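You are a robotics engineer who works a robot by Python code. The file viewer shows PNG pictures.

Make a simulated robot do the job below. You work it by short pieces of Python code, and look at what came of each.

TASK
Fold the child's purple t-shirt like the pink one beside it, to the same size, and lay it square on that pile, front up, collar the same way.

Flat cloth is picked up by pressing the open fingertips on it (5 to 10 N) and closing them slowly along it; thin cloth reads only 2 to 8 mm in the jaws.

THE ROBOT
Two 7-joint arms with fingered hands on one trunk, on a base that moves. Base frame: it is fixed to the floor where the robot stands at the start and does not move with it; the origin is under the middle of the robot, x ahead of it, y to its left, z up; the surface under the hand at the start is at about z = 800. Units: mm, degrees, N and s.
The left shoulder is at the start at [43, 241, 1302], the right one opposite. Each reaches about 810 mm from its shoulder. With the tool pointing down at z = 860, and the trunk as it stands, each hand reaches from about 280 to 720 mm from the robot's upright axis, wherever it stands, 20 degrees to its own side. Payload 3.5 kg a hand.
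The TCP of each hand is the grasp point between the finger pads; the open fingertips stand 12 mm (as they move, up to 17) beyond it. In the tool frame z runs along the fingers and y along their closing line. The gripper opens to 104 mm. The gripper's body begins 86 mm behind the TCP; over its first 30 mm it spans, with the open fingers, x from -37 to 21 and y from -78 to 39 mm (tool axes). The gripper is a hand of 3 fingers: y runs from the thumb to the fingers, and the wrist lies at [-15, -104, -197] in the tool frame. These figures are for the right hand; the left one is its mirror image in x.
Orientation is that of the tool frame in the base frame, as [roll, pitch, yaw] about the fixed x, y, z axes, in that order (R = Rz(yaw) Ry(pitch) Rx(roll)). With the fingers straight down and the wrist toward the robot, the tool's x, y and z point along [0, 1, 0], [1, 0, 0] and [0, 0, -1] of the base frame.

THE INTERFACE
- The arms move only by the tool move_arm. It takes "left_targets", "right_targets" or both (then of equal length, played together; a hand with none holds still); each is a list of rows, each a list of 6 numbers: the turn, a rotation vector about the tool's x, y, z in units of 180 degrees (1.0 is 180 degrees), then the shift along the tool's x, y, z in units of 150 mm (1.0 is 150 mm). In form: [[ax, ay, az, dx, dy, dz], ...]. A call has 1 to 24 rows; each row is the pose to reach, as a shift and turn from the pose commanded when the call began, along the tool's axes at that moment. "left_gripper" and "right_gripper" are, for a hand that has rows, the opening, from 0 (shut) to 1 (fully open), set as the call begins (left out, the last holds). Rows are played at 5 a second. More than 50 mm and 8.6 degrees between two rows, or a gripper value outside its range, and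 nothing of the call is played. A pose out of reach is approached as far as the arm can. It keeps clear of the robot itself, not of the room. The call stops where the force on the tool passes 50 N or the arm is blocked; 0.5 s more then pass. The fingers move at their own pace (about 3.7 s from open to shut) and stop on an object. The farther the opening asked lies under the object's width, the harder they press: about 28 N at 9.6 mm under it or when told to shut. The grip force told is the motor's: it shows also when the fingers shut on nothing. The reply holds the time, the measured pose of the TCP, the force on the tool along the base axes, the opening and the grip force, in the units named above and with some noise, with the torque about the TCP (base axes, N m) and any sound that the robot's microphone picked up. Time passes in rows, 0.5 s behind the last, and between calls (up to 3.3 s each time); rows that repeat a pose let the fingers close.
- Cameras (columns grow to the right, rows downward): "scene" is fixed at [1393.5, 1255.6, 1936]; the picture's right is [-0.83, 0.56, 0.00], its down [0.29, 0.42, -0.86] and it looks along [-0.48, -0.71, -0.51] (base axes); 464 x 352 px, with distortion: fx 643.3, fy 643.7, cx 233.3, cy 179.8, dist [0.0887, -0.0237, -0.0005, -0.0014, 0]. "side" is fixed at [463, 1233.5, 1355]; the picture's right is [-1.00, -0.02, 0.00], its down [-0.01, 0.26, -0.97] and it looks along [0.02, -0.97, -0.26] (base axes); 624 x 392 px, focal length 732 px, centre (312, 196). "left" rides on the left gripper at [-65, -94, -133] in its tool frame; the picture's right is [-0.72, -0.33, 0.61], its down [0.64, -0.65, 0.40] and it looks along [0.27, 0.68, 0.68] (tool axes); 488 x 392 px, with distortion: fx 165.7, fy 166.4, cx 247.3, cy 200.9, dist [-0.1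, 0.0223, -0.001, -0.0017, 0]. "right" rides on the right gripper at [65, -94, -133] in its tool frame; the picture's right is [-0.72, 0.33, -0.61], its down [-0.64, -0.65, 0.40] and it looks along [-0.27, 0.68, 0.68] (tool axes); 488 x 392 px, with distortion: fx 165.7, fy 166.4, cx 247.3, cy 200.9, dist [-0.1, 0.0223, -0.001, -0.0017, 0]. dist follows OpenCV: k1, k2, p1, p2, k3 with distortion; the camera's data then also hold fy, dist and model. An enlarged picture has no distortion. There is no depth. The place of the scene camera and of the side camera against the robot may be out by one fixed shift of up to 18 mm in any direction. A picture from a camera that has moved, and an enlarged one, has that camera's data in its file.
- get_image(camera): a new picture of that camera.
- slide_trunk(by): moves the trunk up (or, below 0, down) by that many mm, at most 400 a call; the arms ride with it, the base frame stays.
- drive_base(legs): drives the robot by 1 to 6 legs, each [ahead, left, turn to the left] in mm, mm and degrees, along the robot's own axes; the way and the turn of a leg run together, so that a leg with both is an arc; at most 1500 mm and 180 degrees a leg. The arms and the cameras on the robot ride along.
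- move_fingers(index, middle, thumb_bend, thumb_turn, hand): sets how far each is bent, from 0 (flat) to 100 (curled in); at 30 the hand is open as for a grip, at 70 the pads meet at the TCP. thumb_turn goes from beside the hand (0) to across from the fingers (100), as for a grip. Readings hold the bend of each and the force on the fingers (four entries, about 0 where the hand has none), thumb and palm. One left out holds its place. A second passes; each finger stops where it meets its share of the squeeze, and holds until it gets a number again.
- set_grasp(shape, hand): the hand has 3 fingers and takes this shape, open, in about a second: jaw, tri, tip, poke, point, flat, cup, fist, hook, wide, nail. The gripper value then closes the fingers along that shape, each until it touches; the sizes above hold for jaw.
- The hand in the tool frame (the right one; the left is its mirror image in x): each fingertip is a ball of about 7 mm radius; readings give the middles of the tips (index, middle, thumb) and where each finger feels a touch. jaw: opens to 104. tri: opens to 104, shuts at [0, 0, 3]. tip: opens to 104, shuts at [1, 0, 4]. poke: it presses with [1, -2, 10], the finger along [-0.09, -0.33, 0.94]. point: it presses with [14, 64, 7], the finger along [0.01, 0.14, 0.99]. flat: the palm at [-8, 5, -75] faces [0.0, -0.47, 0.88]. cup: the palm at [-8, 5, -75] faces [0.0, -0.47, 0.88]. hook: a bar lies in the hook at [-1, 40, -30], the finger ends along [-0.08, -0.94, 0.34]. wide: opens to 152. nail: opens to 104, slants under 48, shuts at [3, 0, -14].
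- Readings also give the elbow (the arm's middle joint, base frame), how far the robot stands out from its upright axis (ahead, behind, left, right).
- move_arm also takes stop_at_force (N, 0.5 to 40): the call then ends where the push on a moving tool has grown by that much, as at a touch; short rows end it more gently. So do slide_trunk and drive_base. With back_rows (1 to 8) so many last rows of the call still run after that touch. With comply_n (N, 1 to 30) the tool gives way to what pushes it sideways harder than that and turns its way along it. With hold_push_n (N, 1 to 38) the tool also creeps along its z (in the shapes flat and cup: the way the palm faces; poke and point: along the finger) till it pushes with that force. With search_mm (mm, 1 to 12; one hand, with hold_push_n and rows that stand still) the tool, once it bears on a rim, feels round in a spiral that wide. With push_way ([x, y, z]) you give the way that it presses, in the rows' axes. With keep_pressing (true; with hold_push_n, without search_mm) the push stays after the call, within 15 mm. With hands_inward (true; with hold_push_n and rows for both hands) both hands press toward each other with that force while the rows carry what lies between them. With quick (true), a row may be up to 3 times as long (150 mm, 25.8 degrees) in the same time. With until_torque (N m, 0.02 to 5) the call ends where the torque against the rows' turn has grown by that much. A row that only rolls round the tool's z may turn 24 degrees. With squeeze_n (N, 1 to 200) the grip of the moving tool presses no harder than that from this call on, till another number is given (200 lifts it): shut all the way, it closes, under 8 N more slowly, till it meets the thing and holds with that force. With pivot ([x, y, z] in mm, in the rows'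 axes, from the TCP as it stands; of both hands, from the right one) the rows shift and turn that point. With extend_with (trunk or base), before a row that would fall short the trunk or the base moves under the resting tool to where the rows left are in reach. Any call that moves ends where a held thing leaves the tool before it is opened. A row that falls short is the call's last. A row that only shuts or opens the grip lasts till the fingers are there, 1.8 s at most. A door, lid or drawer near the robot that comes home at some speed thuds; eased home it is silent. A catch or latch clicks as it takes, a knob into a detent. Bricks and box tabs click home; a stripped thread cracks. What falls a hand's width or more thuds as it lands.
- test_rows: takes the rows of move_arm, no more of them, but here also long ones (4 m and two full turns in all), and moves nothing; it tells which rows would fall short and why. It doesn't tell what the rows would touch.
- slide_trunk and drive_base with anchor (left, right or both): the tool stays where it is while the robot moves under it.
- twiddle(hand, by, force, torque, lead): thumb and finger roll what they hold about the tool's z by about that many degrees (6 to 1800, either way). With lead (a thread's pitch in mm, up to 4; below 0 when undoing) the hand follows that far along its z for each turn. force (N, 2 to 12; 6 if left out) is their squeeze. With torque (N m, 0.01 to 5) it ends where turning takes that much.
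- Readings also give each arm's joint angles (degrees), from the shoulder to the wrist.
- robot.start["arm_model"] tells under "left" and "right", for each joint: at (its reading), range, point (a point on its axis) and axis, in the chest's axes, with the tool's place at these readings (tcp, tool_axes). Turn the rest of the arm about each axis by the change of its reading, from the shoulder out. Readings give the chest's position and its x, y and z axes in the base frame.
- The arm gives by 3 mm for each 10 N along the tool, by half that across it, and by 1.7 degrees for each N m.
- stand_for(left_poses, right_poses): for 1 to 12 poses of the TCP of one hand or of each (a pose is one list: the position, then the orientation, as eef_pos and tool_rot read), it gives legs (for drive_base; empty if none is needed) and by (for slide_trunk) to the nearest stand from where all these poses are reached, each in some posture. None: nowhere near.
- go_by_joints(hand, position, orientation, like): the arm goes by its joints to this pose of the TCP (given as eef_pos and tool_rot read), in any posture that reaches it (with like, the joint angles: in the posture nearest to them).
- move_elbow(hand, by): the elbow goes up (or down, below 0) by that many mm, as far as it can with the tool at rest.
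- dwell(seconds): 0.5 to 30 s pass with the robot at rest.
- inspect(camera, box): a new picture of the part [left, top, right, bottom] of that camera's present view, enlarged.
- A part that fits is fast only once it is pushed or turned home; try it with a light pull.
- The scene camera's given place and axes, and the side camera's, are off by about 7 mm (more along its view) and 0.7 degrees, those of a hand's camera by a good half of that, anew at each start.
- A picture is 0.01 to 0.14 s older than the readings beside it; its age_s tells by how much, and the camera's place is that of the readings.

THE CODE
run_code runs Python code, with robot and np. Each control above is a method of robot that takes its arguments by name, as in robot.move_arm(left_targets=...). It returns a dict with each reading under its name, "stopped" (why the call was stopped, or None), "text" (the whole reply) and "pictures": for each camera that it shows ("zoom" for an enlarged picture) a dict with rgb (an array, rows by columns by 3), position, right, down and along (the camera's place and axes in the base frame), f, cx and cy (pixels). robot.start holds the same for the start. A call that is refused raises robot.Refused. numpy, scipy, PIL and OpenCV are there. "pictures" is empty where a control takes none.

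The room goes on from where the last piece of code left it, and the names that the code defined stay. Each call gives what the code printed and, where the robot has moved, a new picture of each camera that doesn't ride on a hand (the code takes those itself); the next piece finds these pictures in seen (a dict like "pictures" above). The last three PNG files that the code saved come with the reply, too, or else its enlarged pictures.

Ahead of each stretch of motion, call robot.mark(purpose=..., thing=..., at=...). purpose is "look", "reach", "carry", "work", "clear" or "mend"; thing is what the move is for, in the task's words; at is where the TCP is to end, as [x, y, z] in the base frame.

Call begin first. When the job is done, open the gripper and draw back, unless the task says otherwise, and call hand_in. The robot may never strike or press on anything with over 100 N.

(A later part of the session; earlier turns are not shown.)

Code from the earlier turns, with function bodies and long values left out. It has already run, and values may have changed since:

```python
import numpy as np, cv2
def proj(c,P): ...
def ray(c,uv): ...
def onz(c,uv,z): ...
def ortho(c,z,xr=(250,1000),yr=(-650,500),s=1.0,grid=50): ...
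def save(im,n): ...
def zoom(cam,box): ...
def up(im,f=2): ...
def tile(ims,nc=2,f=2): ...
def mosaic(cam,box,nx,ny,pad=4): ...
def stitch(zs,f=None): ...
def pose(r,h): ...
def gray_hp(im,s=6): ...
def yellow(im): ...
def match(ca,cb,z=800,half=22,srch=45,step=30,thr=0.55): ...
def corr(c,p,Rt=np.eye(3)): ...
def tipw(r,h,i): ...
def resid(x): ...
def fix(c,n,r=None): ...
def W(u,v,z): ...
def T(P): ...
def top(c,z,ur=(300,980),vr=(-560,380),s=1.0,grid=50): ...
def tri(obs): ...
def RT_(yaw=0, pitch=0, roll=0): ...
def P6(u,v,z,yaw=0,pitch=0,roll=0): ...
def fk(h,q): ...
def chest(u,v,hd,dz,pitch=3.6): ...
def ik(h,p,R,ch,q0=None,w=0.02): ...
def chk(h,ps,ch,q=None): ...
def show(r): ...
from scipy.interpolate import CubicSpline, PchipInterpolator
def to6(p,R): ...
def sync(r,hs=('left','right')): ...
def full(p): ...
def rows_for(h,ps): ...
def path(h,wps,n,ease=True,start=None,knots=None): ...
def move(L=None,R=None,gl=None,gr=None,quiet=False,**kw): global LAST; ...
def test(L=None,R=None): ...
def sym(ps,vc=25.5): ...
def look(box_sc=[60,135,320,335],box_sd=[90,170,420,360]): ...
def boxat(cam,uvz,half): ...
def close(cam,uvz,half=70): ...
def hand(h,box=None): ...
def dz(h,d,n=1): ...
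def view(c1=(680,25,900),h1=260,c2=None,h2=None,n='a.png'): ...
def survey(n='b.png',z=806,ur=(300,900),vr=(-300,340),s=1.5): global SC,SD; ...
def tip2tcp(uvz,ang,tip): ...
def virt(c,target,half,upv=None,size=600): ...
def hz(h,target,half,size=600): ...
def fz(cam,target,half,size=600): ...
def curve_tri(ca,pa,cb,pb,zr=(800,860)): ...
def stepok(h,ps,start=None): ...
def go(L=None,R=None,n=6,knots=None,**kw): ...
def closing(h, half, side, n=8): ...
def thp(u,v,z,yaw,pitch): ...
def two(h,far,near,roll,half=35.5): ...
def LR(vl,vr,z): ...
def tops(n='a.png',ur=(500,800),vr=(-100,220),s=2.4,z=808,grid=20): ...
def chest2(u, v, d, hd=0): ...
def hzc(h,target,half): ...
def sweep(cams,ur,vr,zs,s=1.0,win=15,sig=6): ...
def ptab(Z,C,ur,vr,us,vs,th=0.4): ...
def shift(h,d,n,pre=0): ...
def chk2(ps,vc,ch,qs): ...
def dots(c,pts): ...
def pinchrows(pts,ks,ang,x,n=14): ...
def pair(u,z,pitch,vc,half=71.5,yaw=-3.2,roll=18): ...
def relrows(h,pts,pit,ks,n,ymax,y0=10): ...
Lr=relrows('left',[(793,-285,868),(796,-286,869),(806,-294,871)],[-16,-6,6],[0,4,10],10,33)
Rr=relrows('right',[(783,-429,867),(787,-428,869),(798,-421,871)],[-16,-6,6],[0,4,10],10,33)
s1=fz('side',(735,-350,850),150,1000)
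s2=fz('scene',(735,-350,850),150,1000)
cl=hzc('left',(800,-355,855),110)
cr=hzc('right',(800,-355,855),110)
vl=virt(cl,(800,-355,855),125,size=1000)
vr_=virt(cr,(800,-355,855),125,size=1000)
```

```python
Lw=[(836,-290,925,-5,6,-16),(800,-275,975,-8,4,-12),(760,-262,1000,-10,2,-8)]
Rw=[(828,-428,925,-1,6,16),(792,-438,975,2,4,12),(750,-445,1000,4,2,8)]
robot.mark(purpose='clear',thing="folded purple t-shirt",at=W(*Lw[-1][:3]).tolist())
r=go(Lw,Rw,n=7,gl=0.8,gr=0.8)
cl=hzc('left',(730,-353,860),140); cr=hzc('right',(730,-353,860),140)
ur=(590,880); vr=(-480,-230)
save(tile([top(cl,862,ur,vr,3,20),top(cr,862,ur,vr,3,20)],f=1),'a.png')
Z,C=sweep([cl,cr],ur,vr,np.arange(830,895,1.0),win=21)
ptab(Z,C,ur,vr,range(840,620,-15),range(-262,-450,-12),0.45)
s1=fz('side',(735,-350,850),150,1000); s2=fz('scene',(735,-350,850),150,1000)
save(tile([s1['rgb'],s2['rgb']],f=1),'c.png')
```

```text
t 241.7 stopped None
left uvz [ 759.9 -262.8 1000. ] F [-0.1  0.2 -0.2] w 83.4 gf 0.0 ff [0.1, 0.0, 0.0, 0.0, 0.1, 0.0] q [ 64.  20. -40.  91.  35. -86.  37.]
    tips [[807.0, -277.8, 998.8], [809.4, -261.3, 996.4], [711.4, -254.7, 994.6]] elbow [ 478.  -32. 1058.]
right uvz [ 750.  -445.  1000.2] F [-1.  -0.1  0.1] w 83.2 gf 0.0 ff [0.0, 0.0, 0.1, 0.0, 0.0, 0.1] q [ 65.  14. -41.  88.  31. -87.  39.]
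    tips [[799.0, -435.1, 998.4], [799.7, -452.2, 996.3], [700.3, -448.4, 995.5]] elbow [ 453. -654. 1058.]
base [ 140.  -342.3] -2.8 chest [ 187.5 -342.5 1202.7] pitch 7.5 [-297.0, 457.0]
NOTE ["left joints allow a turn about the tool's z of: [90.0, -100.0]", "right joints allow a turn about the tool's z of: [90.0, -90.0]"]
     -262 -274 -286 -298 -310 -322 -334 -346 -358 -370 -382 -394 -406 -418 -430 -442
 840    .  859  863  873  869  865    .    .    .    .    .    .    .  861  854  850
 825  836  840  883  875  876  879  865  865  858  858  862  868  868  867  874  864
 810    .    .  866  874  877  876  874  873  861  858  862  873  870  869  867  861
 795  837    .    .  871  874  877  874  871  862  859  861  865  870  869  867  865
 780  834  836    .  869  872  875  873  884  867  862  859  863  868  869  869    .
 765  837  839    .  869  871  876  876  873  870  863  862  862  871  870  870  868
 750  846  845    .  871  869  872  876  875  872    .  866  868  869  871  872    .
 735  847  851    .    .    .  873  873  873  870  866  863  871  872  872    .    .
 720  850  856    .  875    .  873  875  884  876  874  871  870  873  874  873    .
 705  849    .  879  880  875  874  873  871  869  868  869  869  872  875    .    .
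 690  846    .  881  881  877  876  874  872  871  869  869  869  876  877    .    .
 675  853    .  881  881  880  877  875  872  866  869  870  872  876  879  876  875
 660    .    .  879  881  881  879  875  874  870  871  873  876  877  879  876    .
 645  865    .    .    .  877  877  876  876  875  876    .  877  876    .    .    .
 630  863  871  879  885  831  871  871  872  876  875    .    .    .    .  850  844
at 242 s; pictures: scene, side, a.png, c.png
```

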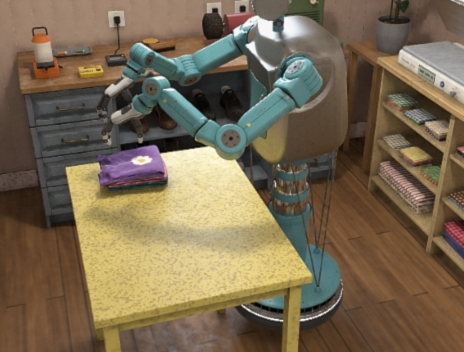

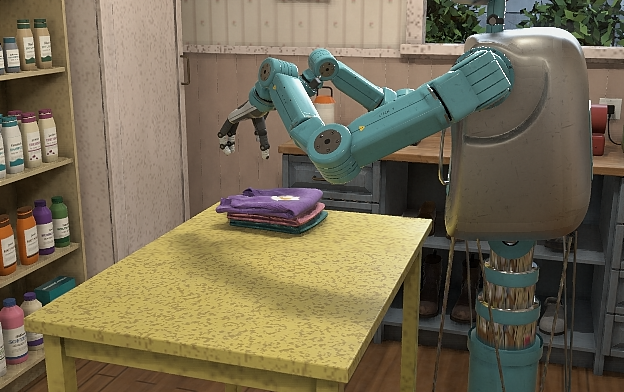

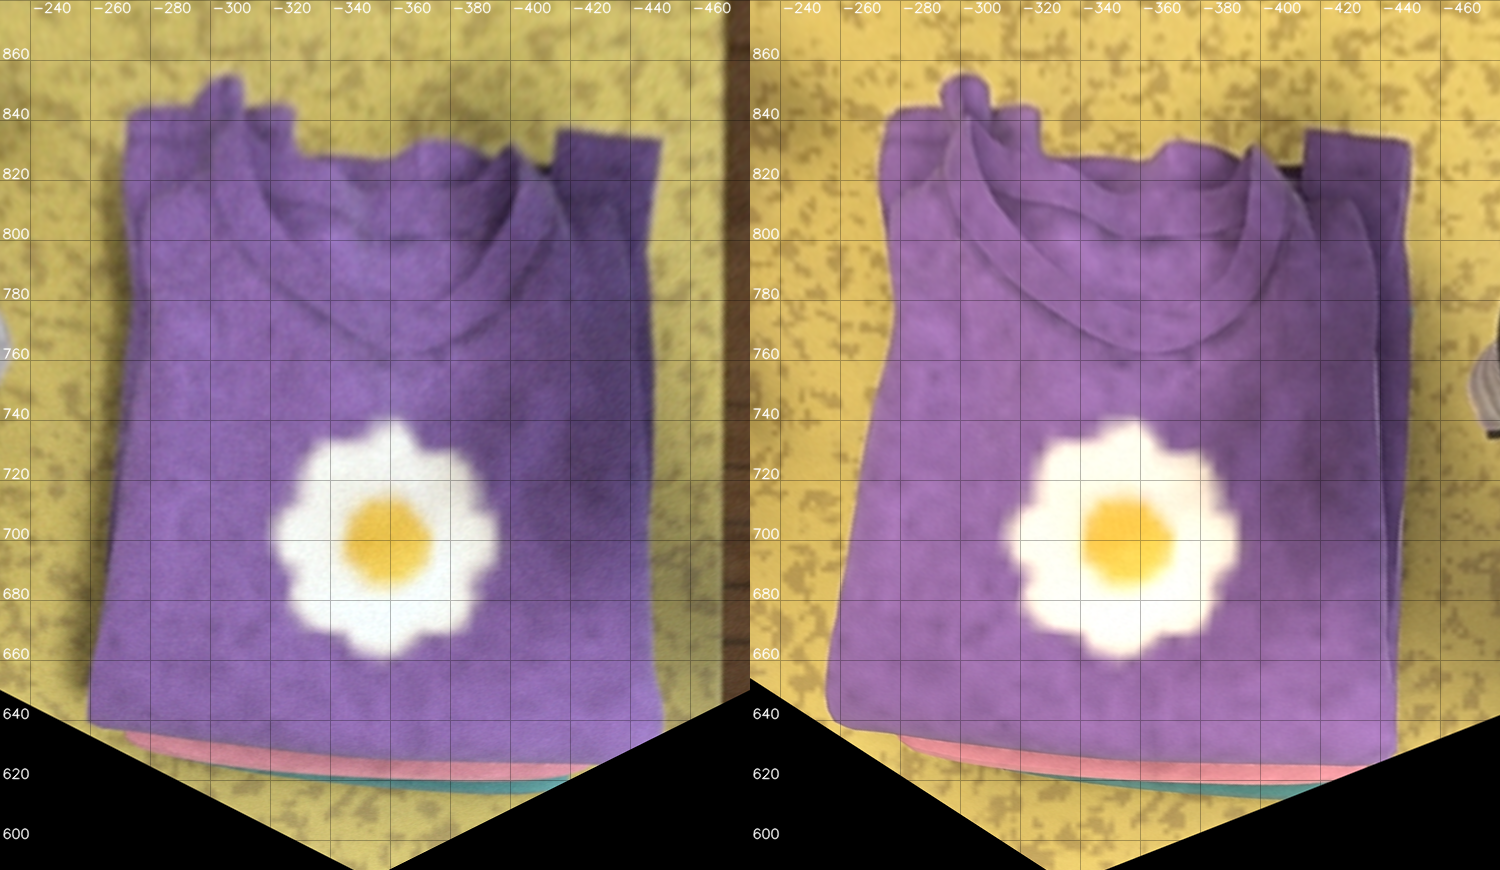

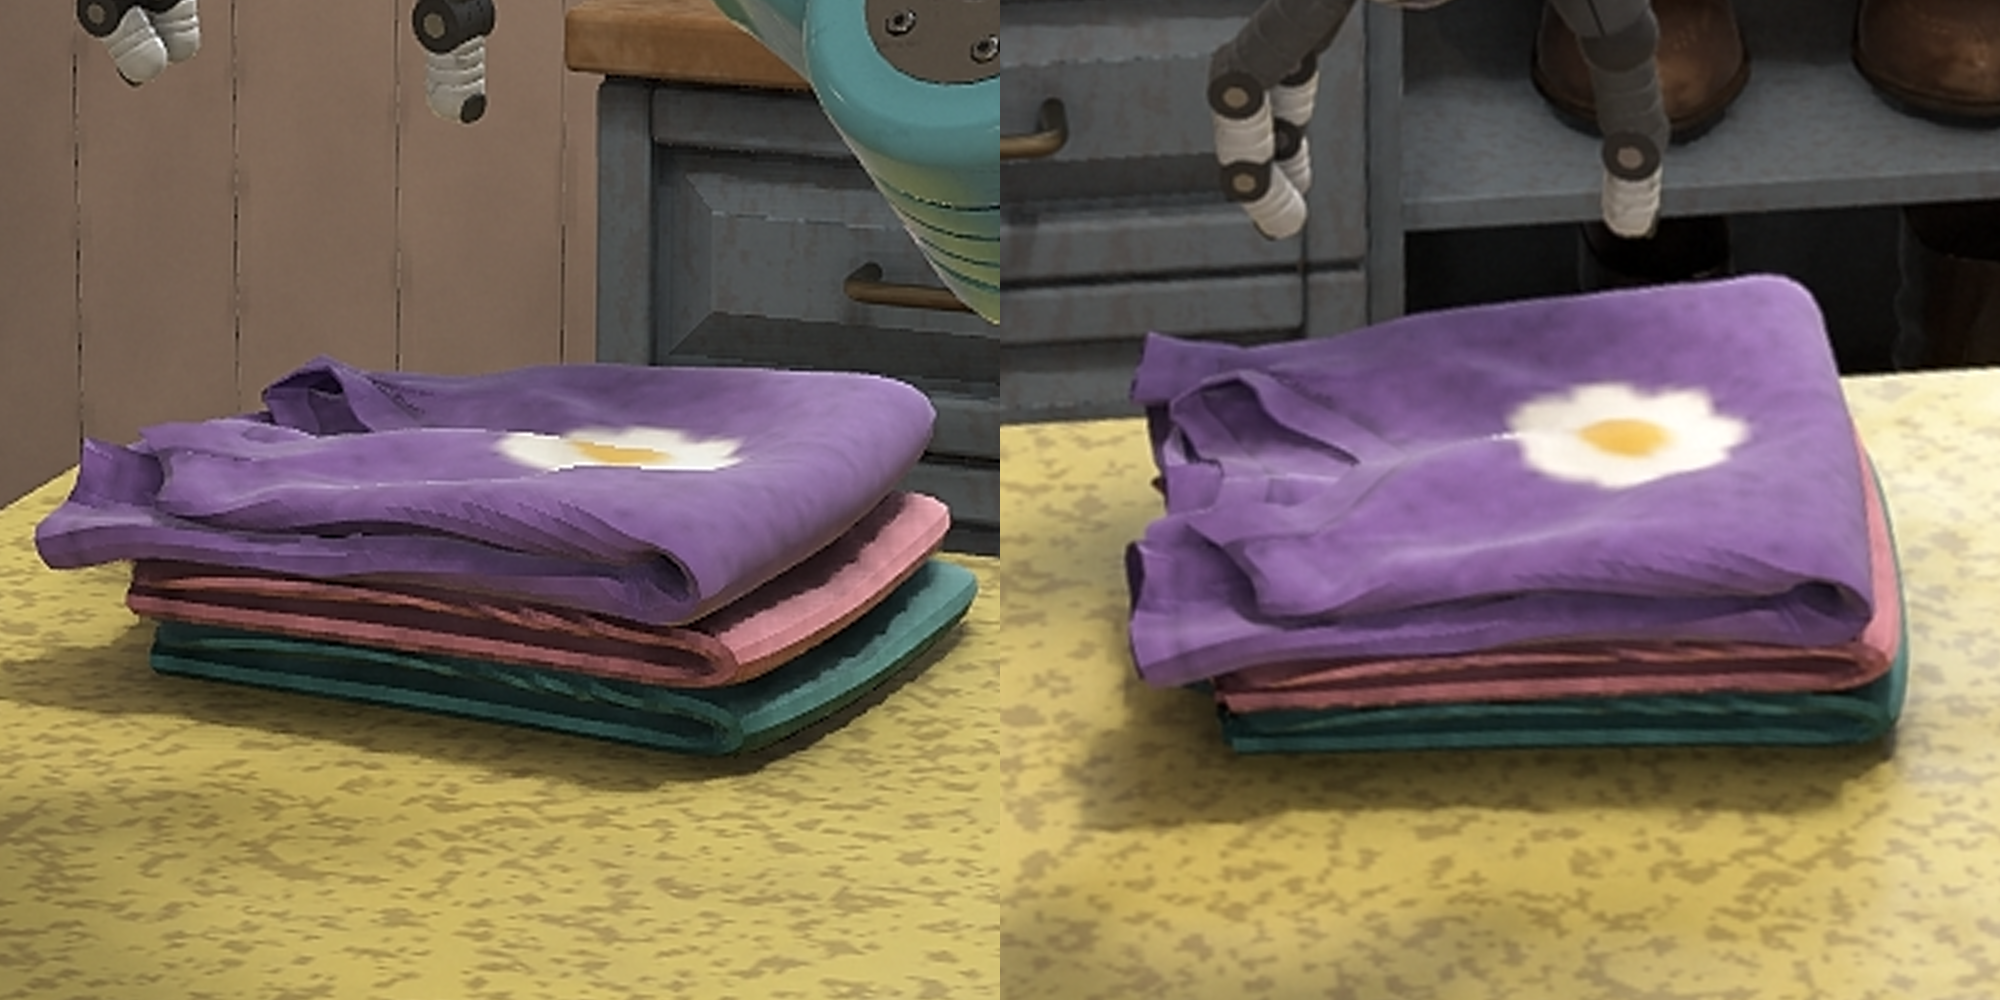

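```python
Lw=[(600,-190,1000,-12,20,-4)]; Rw=[(585,-505,1000,6,20,4)]
test(Lw,Rw)
robot.mark(purpose='clear',thing="the pile of t-shirts",at=W(*Lw[-1][:3]).tolist())
r=go(Lw,Rw,n=7,gl=1.0,gr=1.0)
cl=hzc('left',(730,-353,850),150); cr=hzc('right',(730,-353,850),150)
save(tile([virt(cl,(730,-353,850),160,size=800)['rgb'],virt(cr,(730,-353,850),160,size=800)['rgb']],f=1),'a.png')
s1=fz('side',(735,-350,850),150,1000); s2=fz('scene',(735,-350,850),150,1000)
save(tile([s1['rgb'],s2['rgb']],f=1),'c.png')
```

```text
left hand would fall short: row 1 (row 1: joint 4 at its end (1 is at the shoulder); short by 3.0 mm and 0.0 degrees; the last pose is in reach with the trunk moved by 50.0 mm; with extend_with the robot looks for a place from which the rows are in reach)
left fingertips at the last pose, as now bent (base frame): [[558.0, -381.0, 1013.0], [567.0, -366.0, 1012.0], [480.0, -332.0, 980.0]]
right fingertips at the last pose, as now bent (base frame): [[465.0, -653.0, 1014.0], [462.0, -670.0, 1013.0], [372.0, -642.0, 980.0]]
t 243.6 stopped None
left uvz [ 602.  -192.2 1000.2] F [-1.4  0.4  0.6] w 97.2 gf 0.0 ff [0.0, 0.0, 0.1, 0.0, 0.0, 0.0] q [ 35.  47. -34. 144.  21. -84.  52.]
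    tips [[654.9, -209.7, 1017.6], [659.9, -193.9, 1015.8], [548.9, -180.8, 979.1]] elbow [ 350.   99. 1017.]
right uvz [ 584.7 -505.2 1000.7] F [-2.6 -1.   0.6] w 98.3 gf 0.1 ff [0.0, 0.0, 0.0, 0.0, 0.0, 0.1] q [ 38.  40. -39. 144.  16. -89.  52.]
    tips [[639.3, -494.1, 1018.1], [642.1, -509.9, 1015.6], [529.1, -510.8, 978.2]] elbow [ 327. -771. 1002.]
base [ 140.  -342.3] -2.8 chest [ 187.3 -342.6 1203.4] pitch 7.4 [-297.0, 457.0]
NOTE ['left hand out of reach, approached as far as the arm can: row 7 (row 7: joint 4 at its end (1 is at the shoulder); short by 3.0 mm and 0.0 degrees)', "left joints allow a turn about the tool's z of: [250.0, 0.0]", "right joints allow a turn about the tool's z of: [30.0, -260.0]"]
at 246 s; pictures: scene, side, a.png, c.png
```

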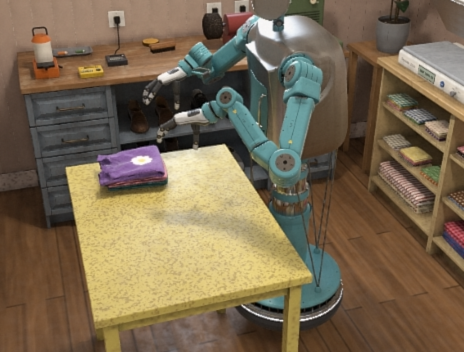

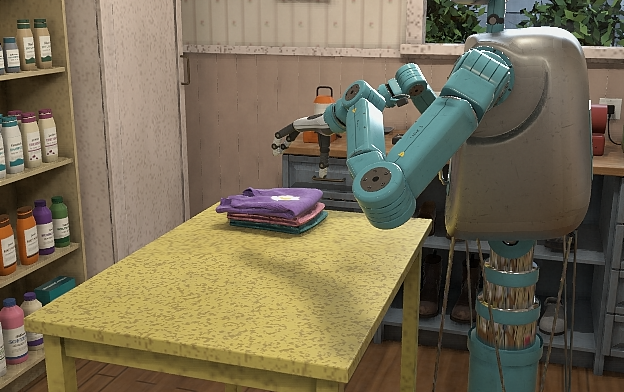

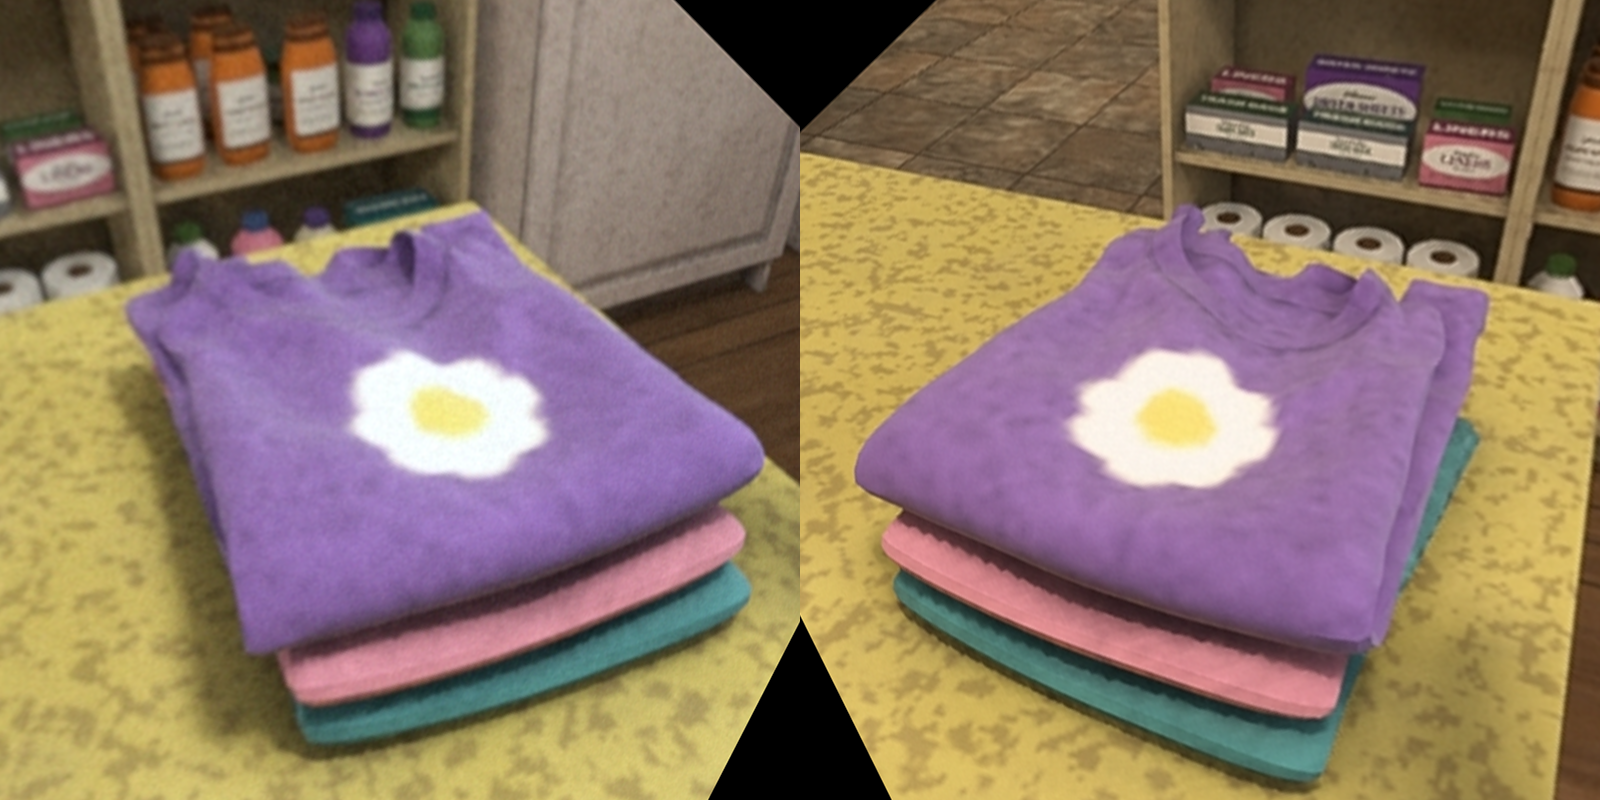

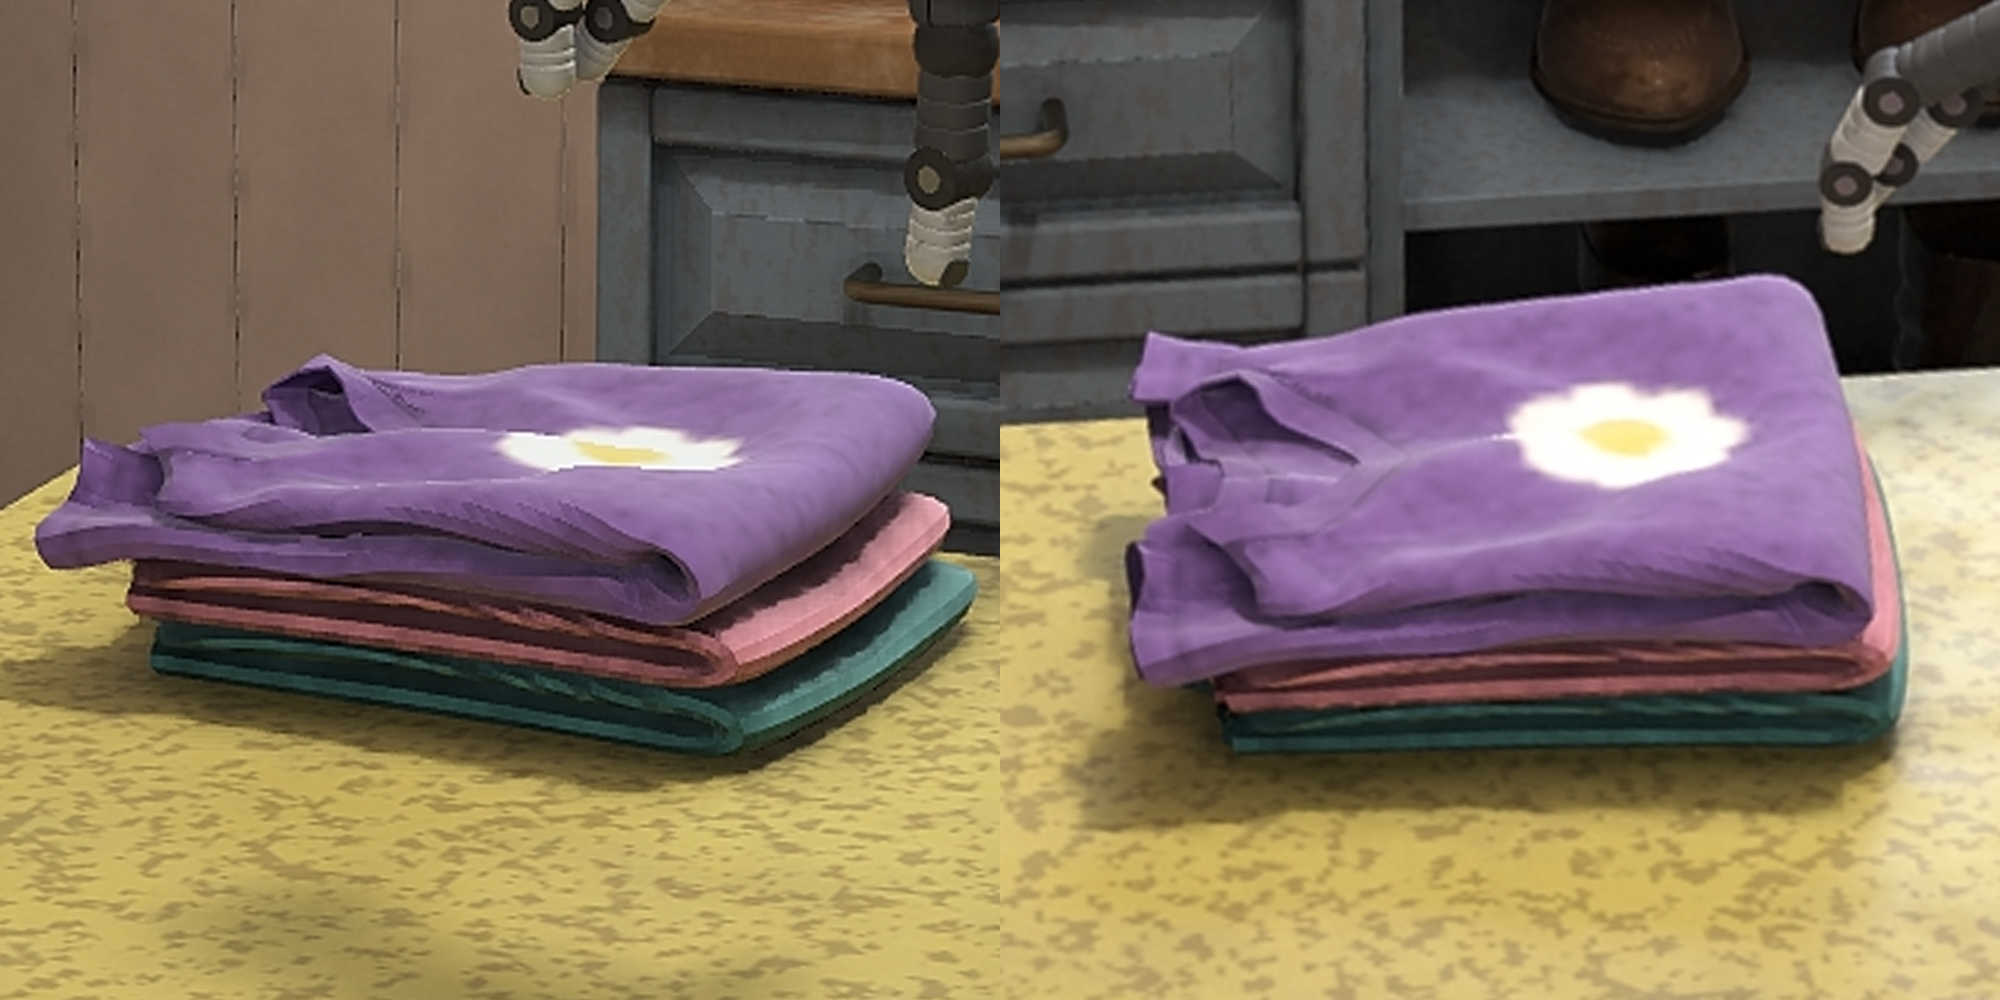

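Request:
hand_in()

```text
Handed in.
```

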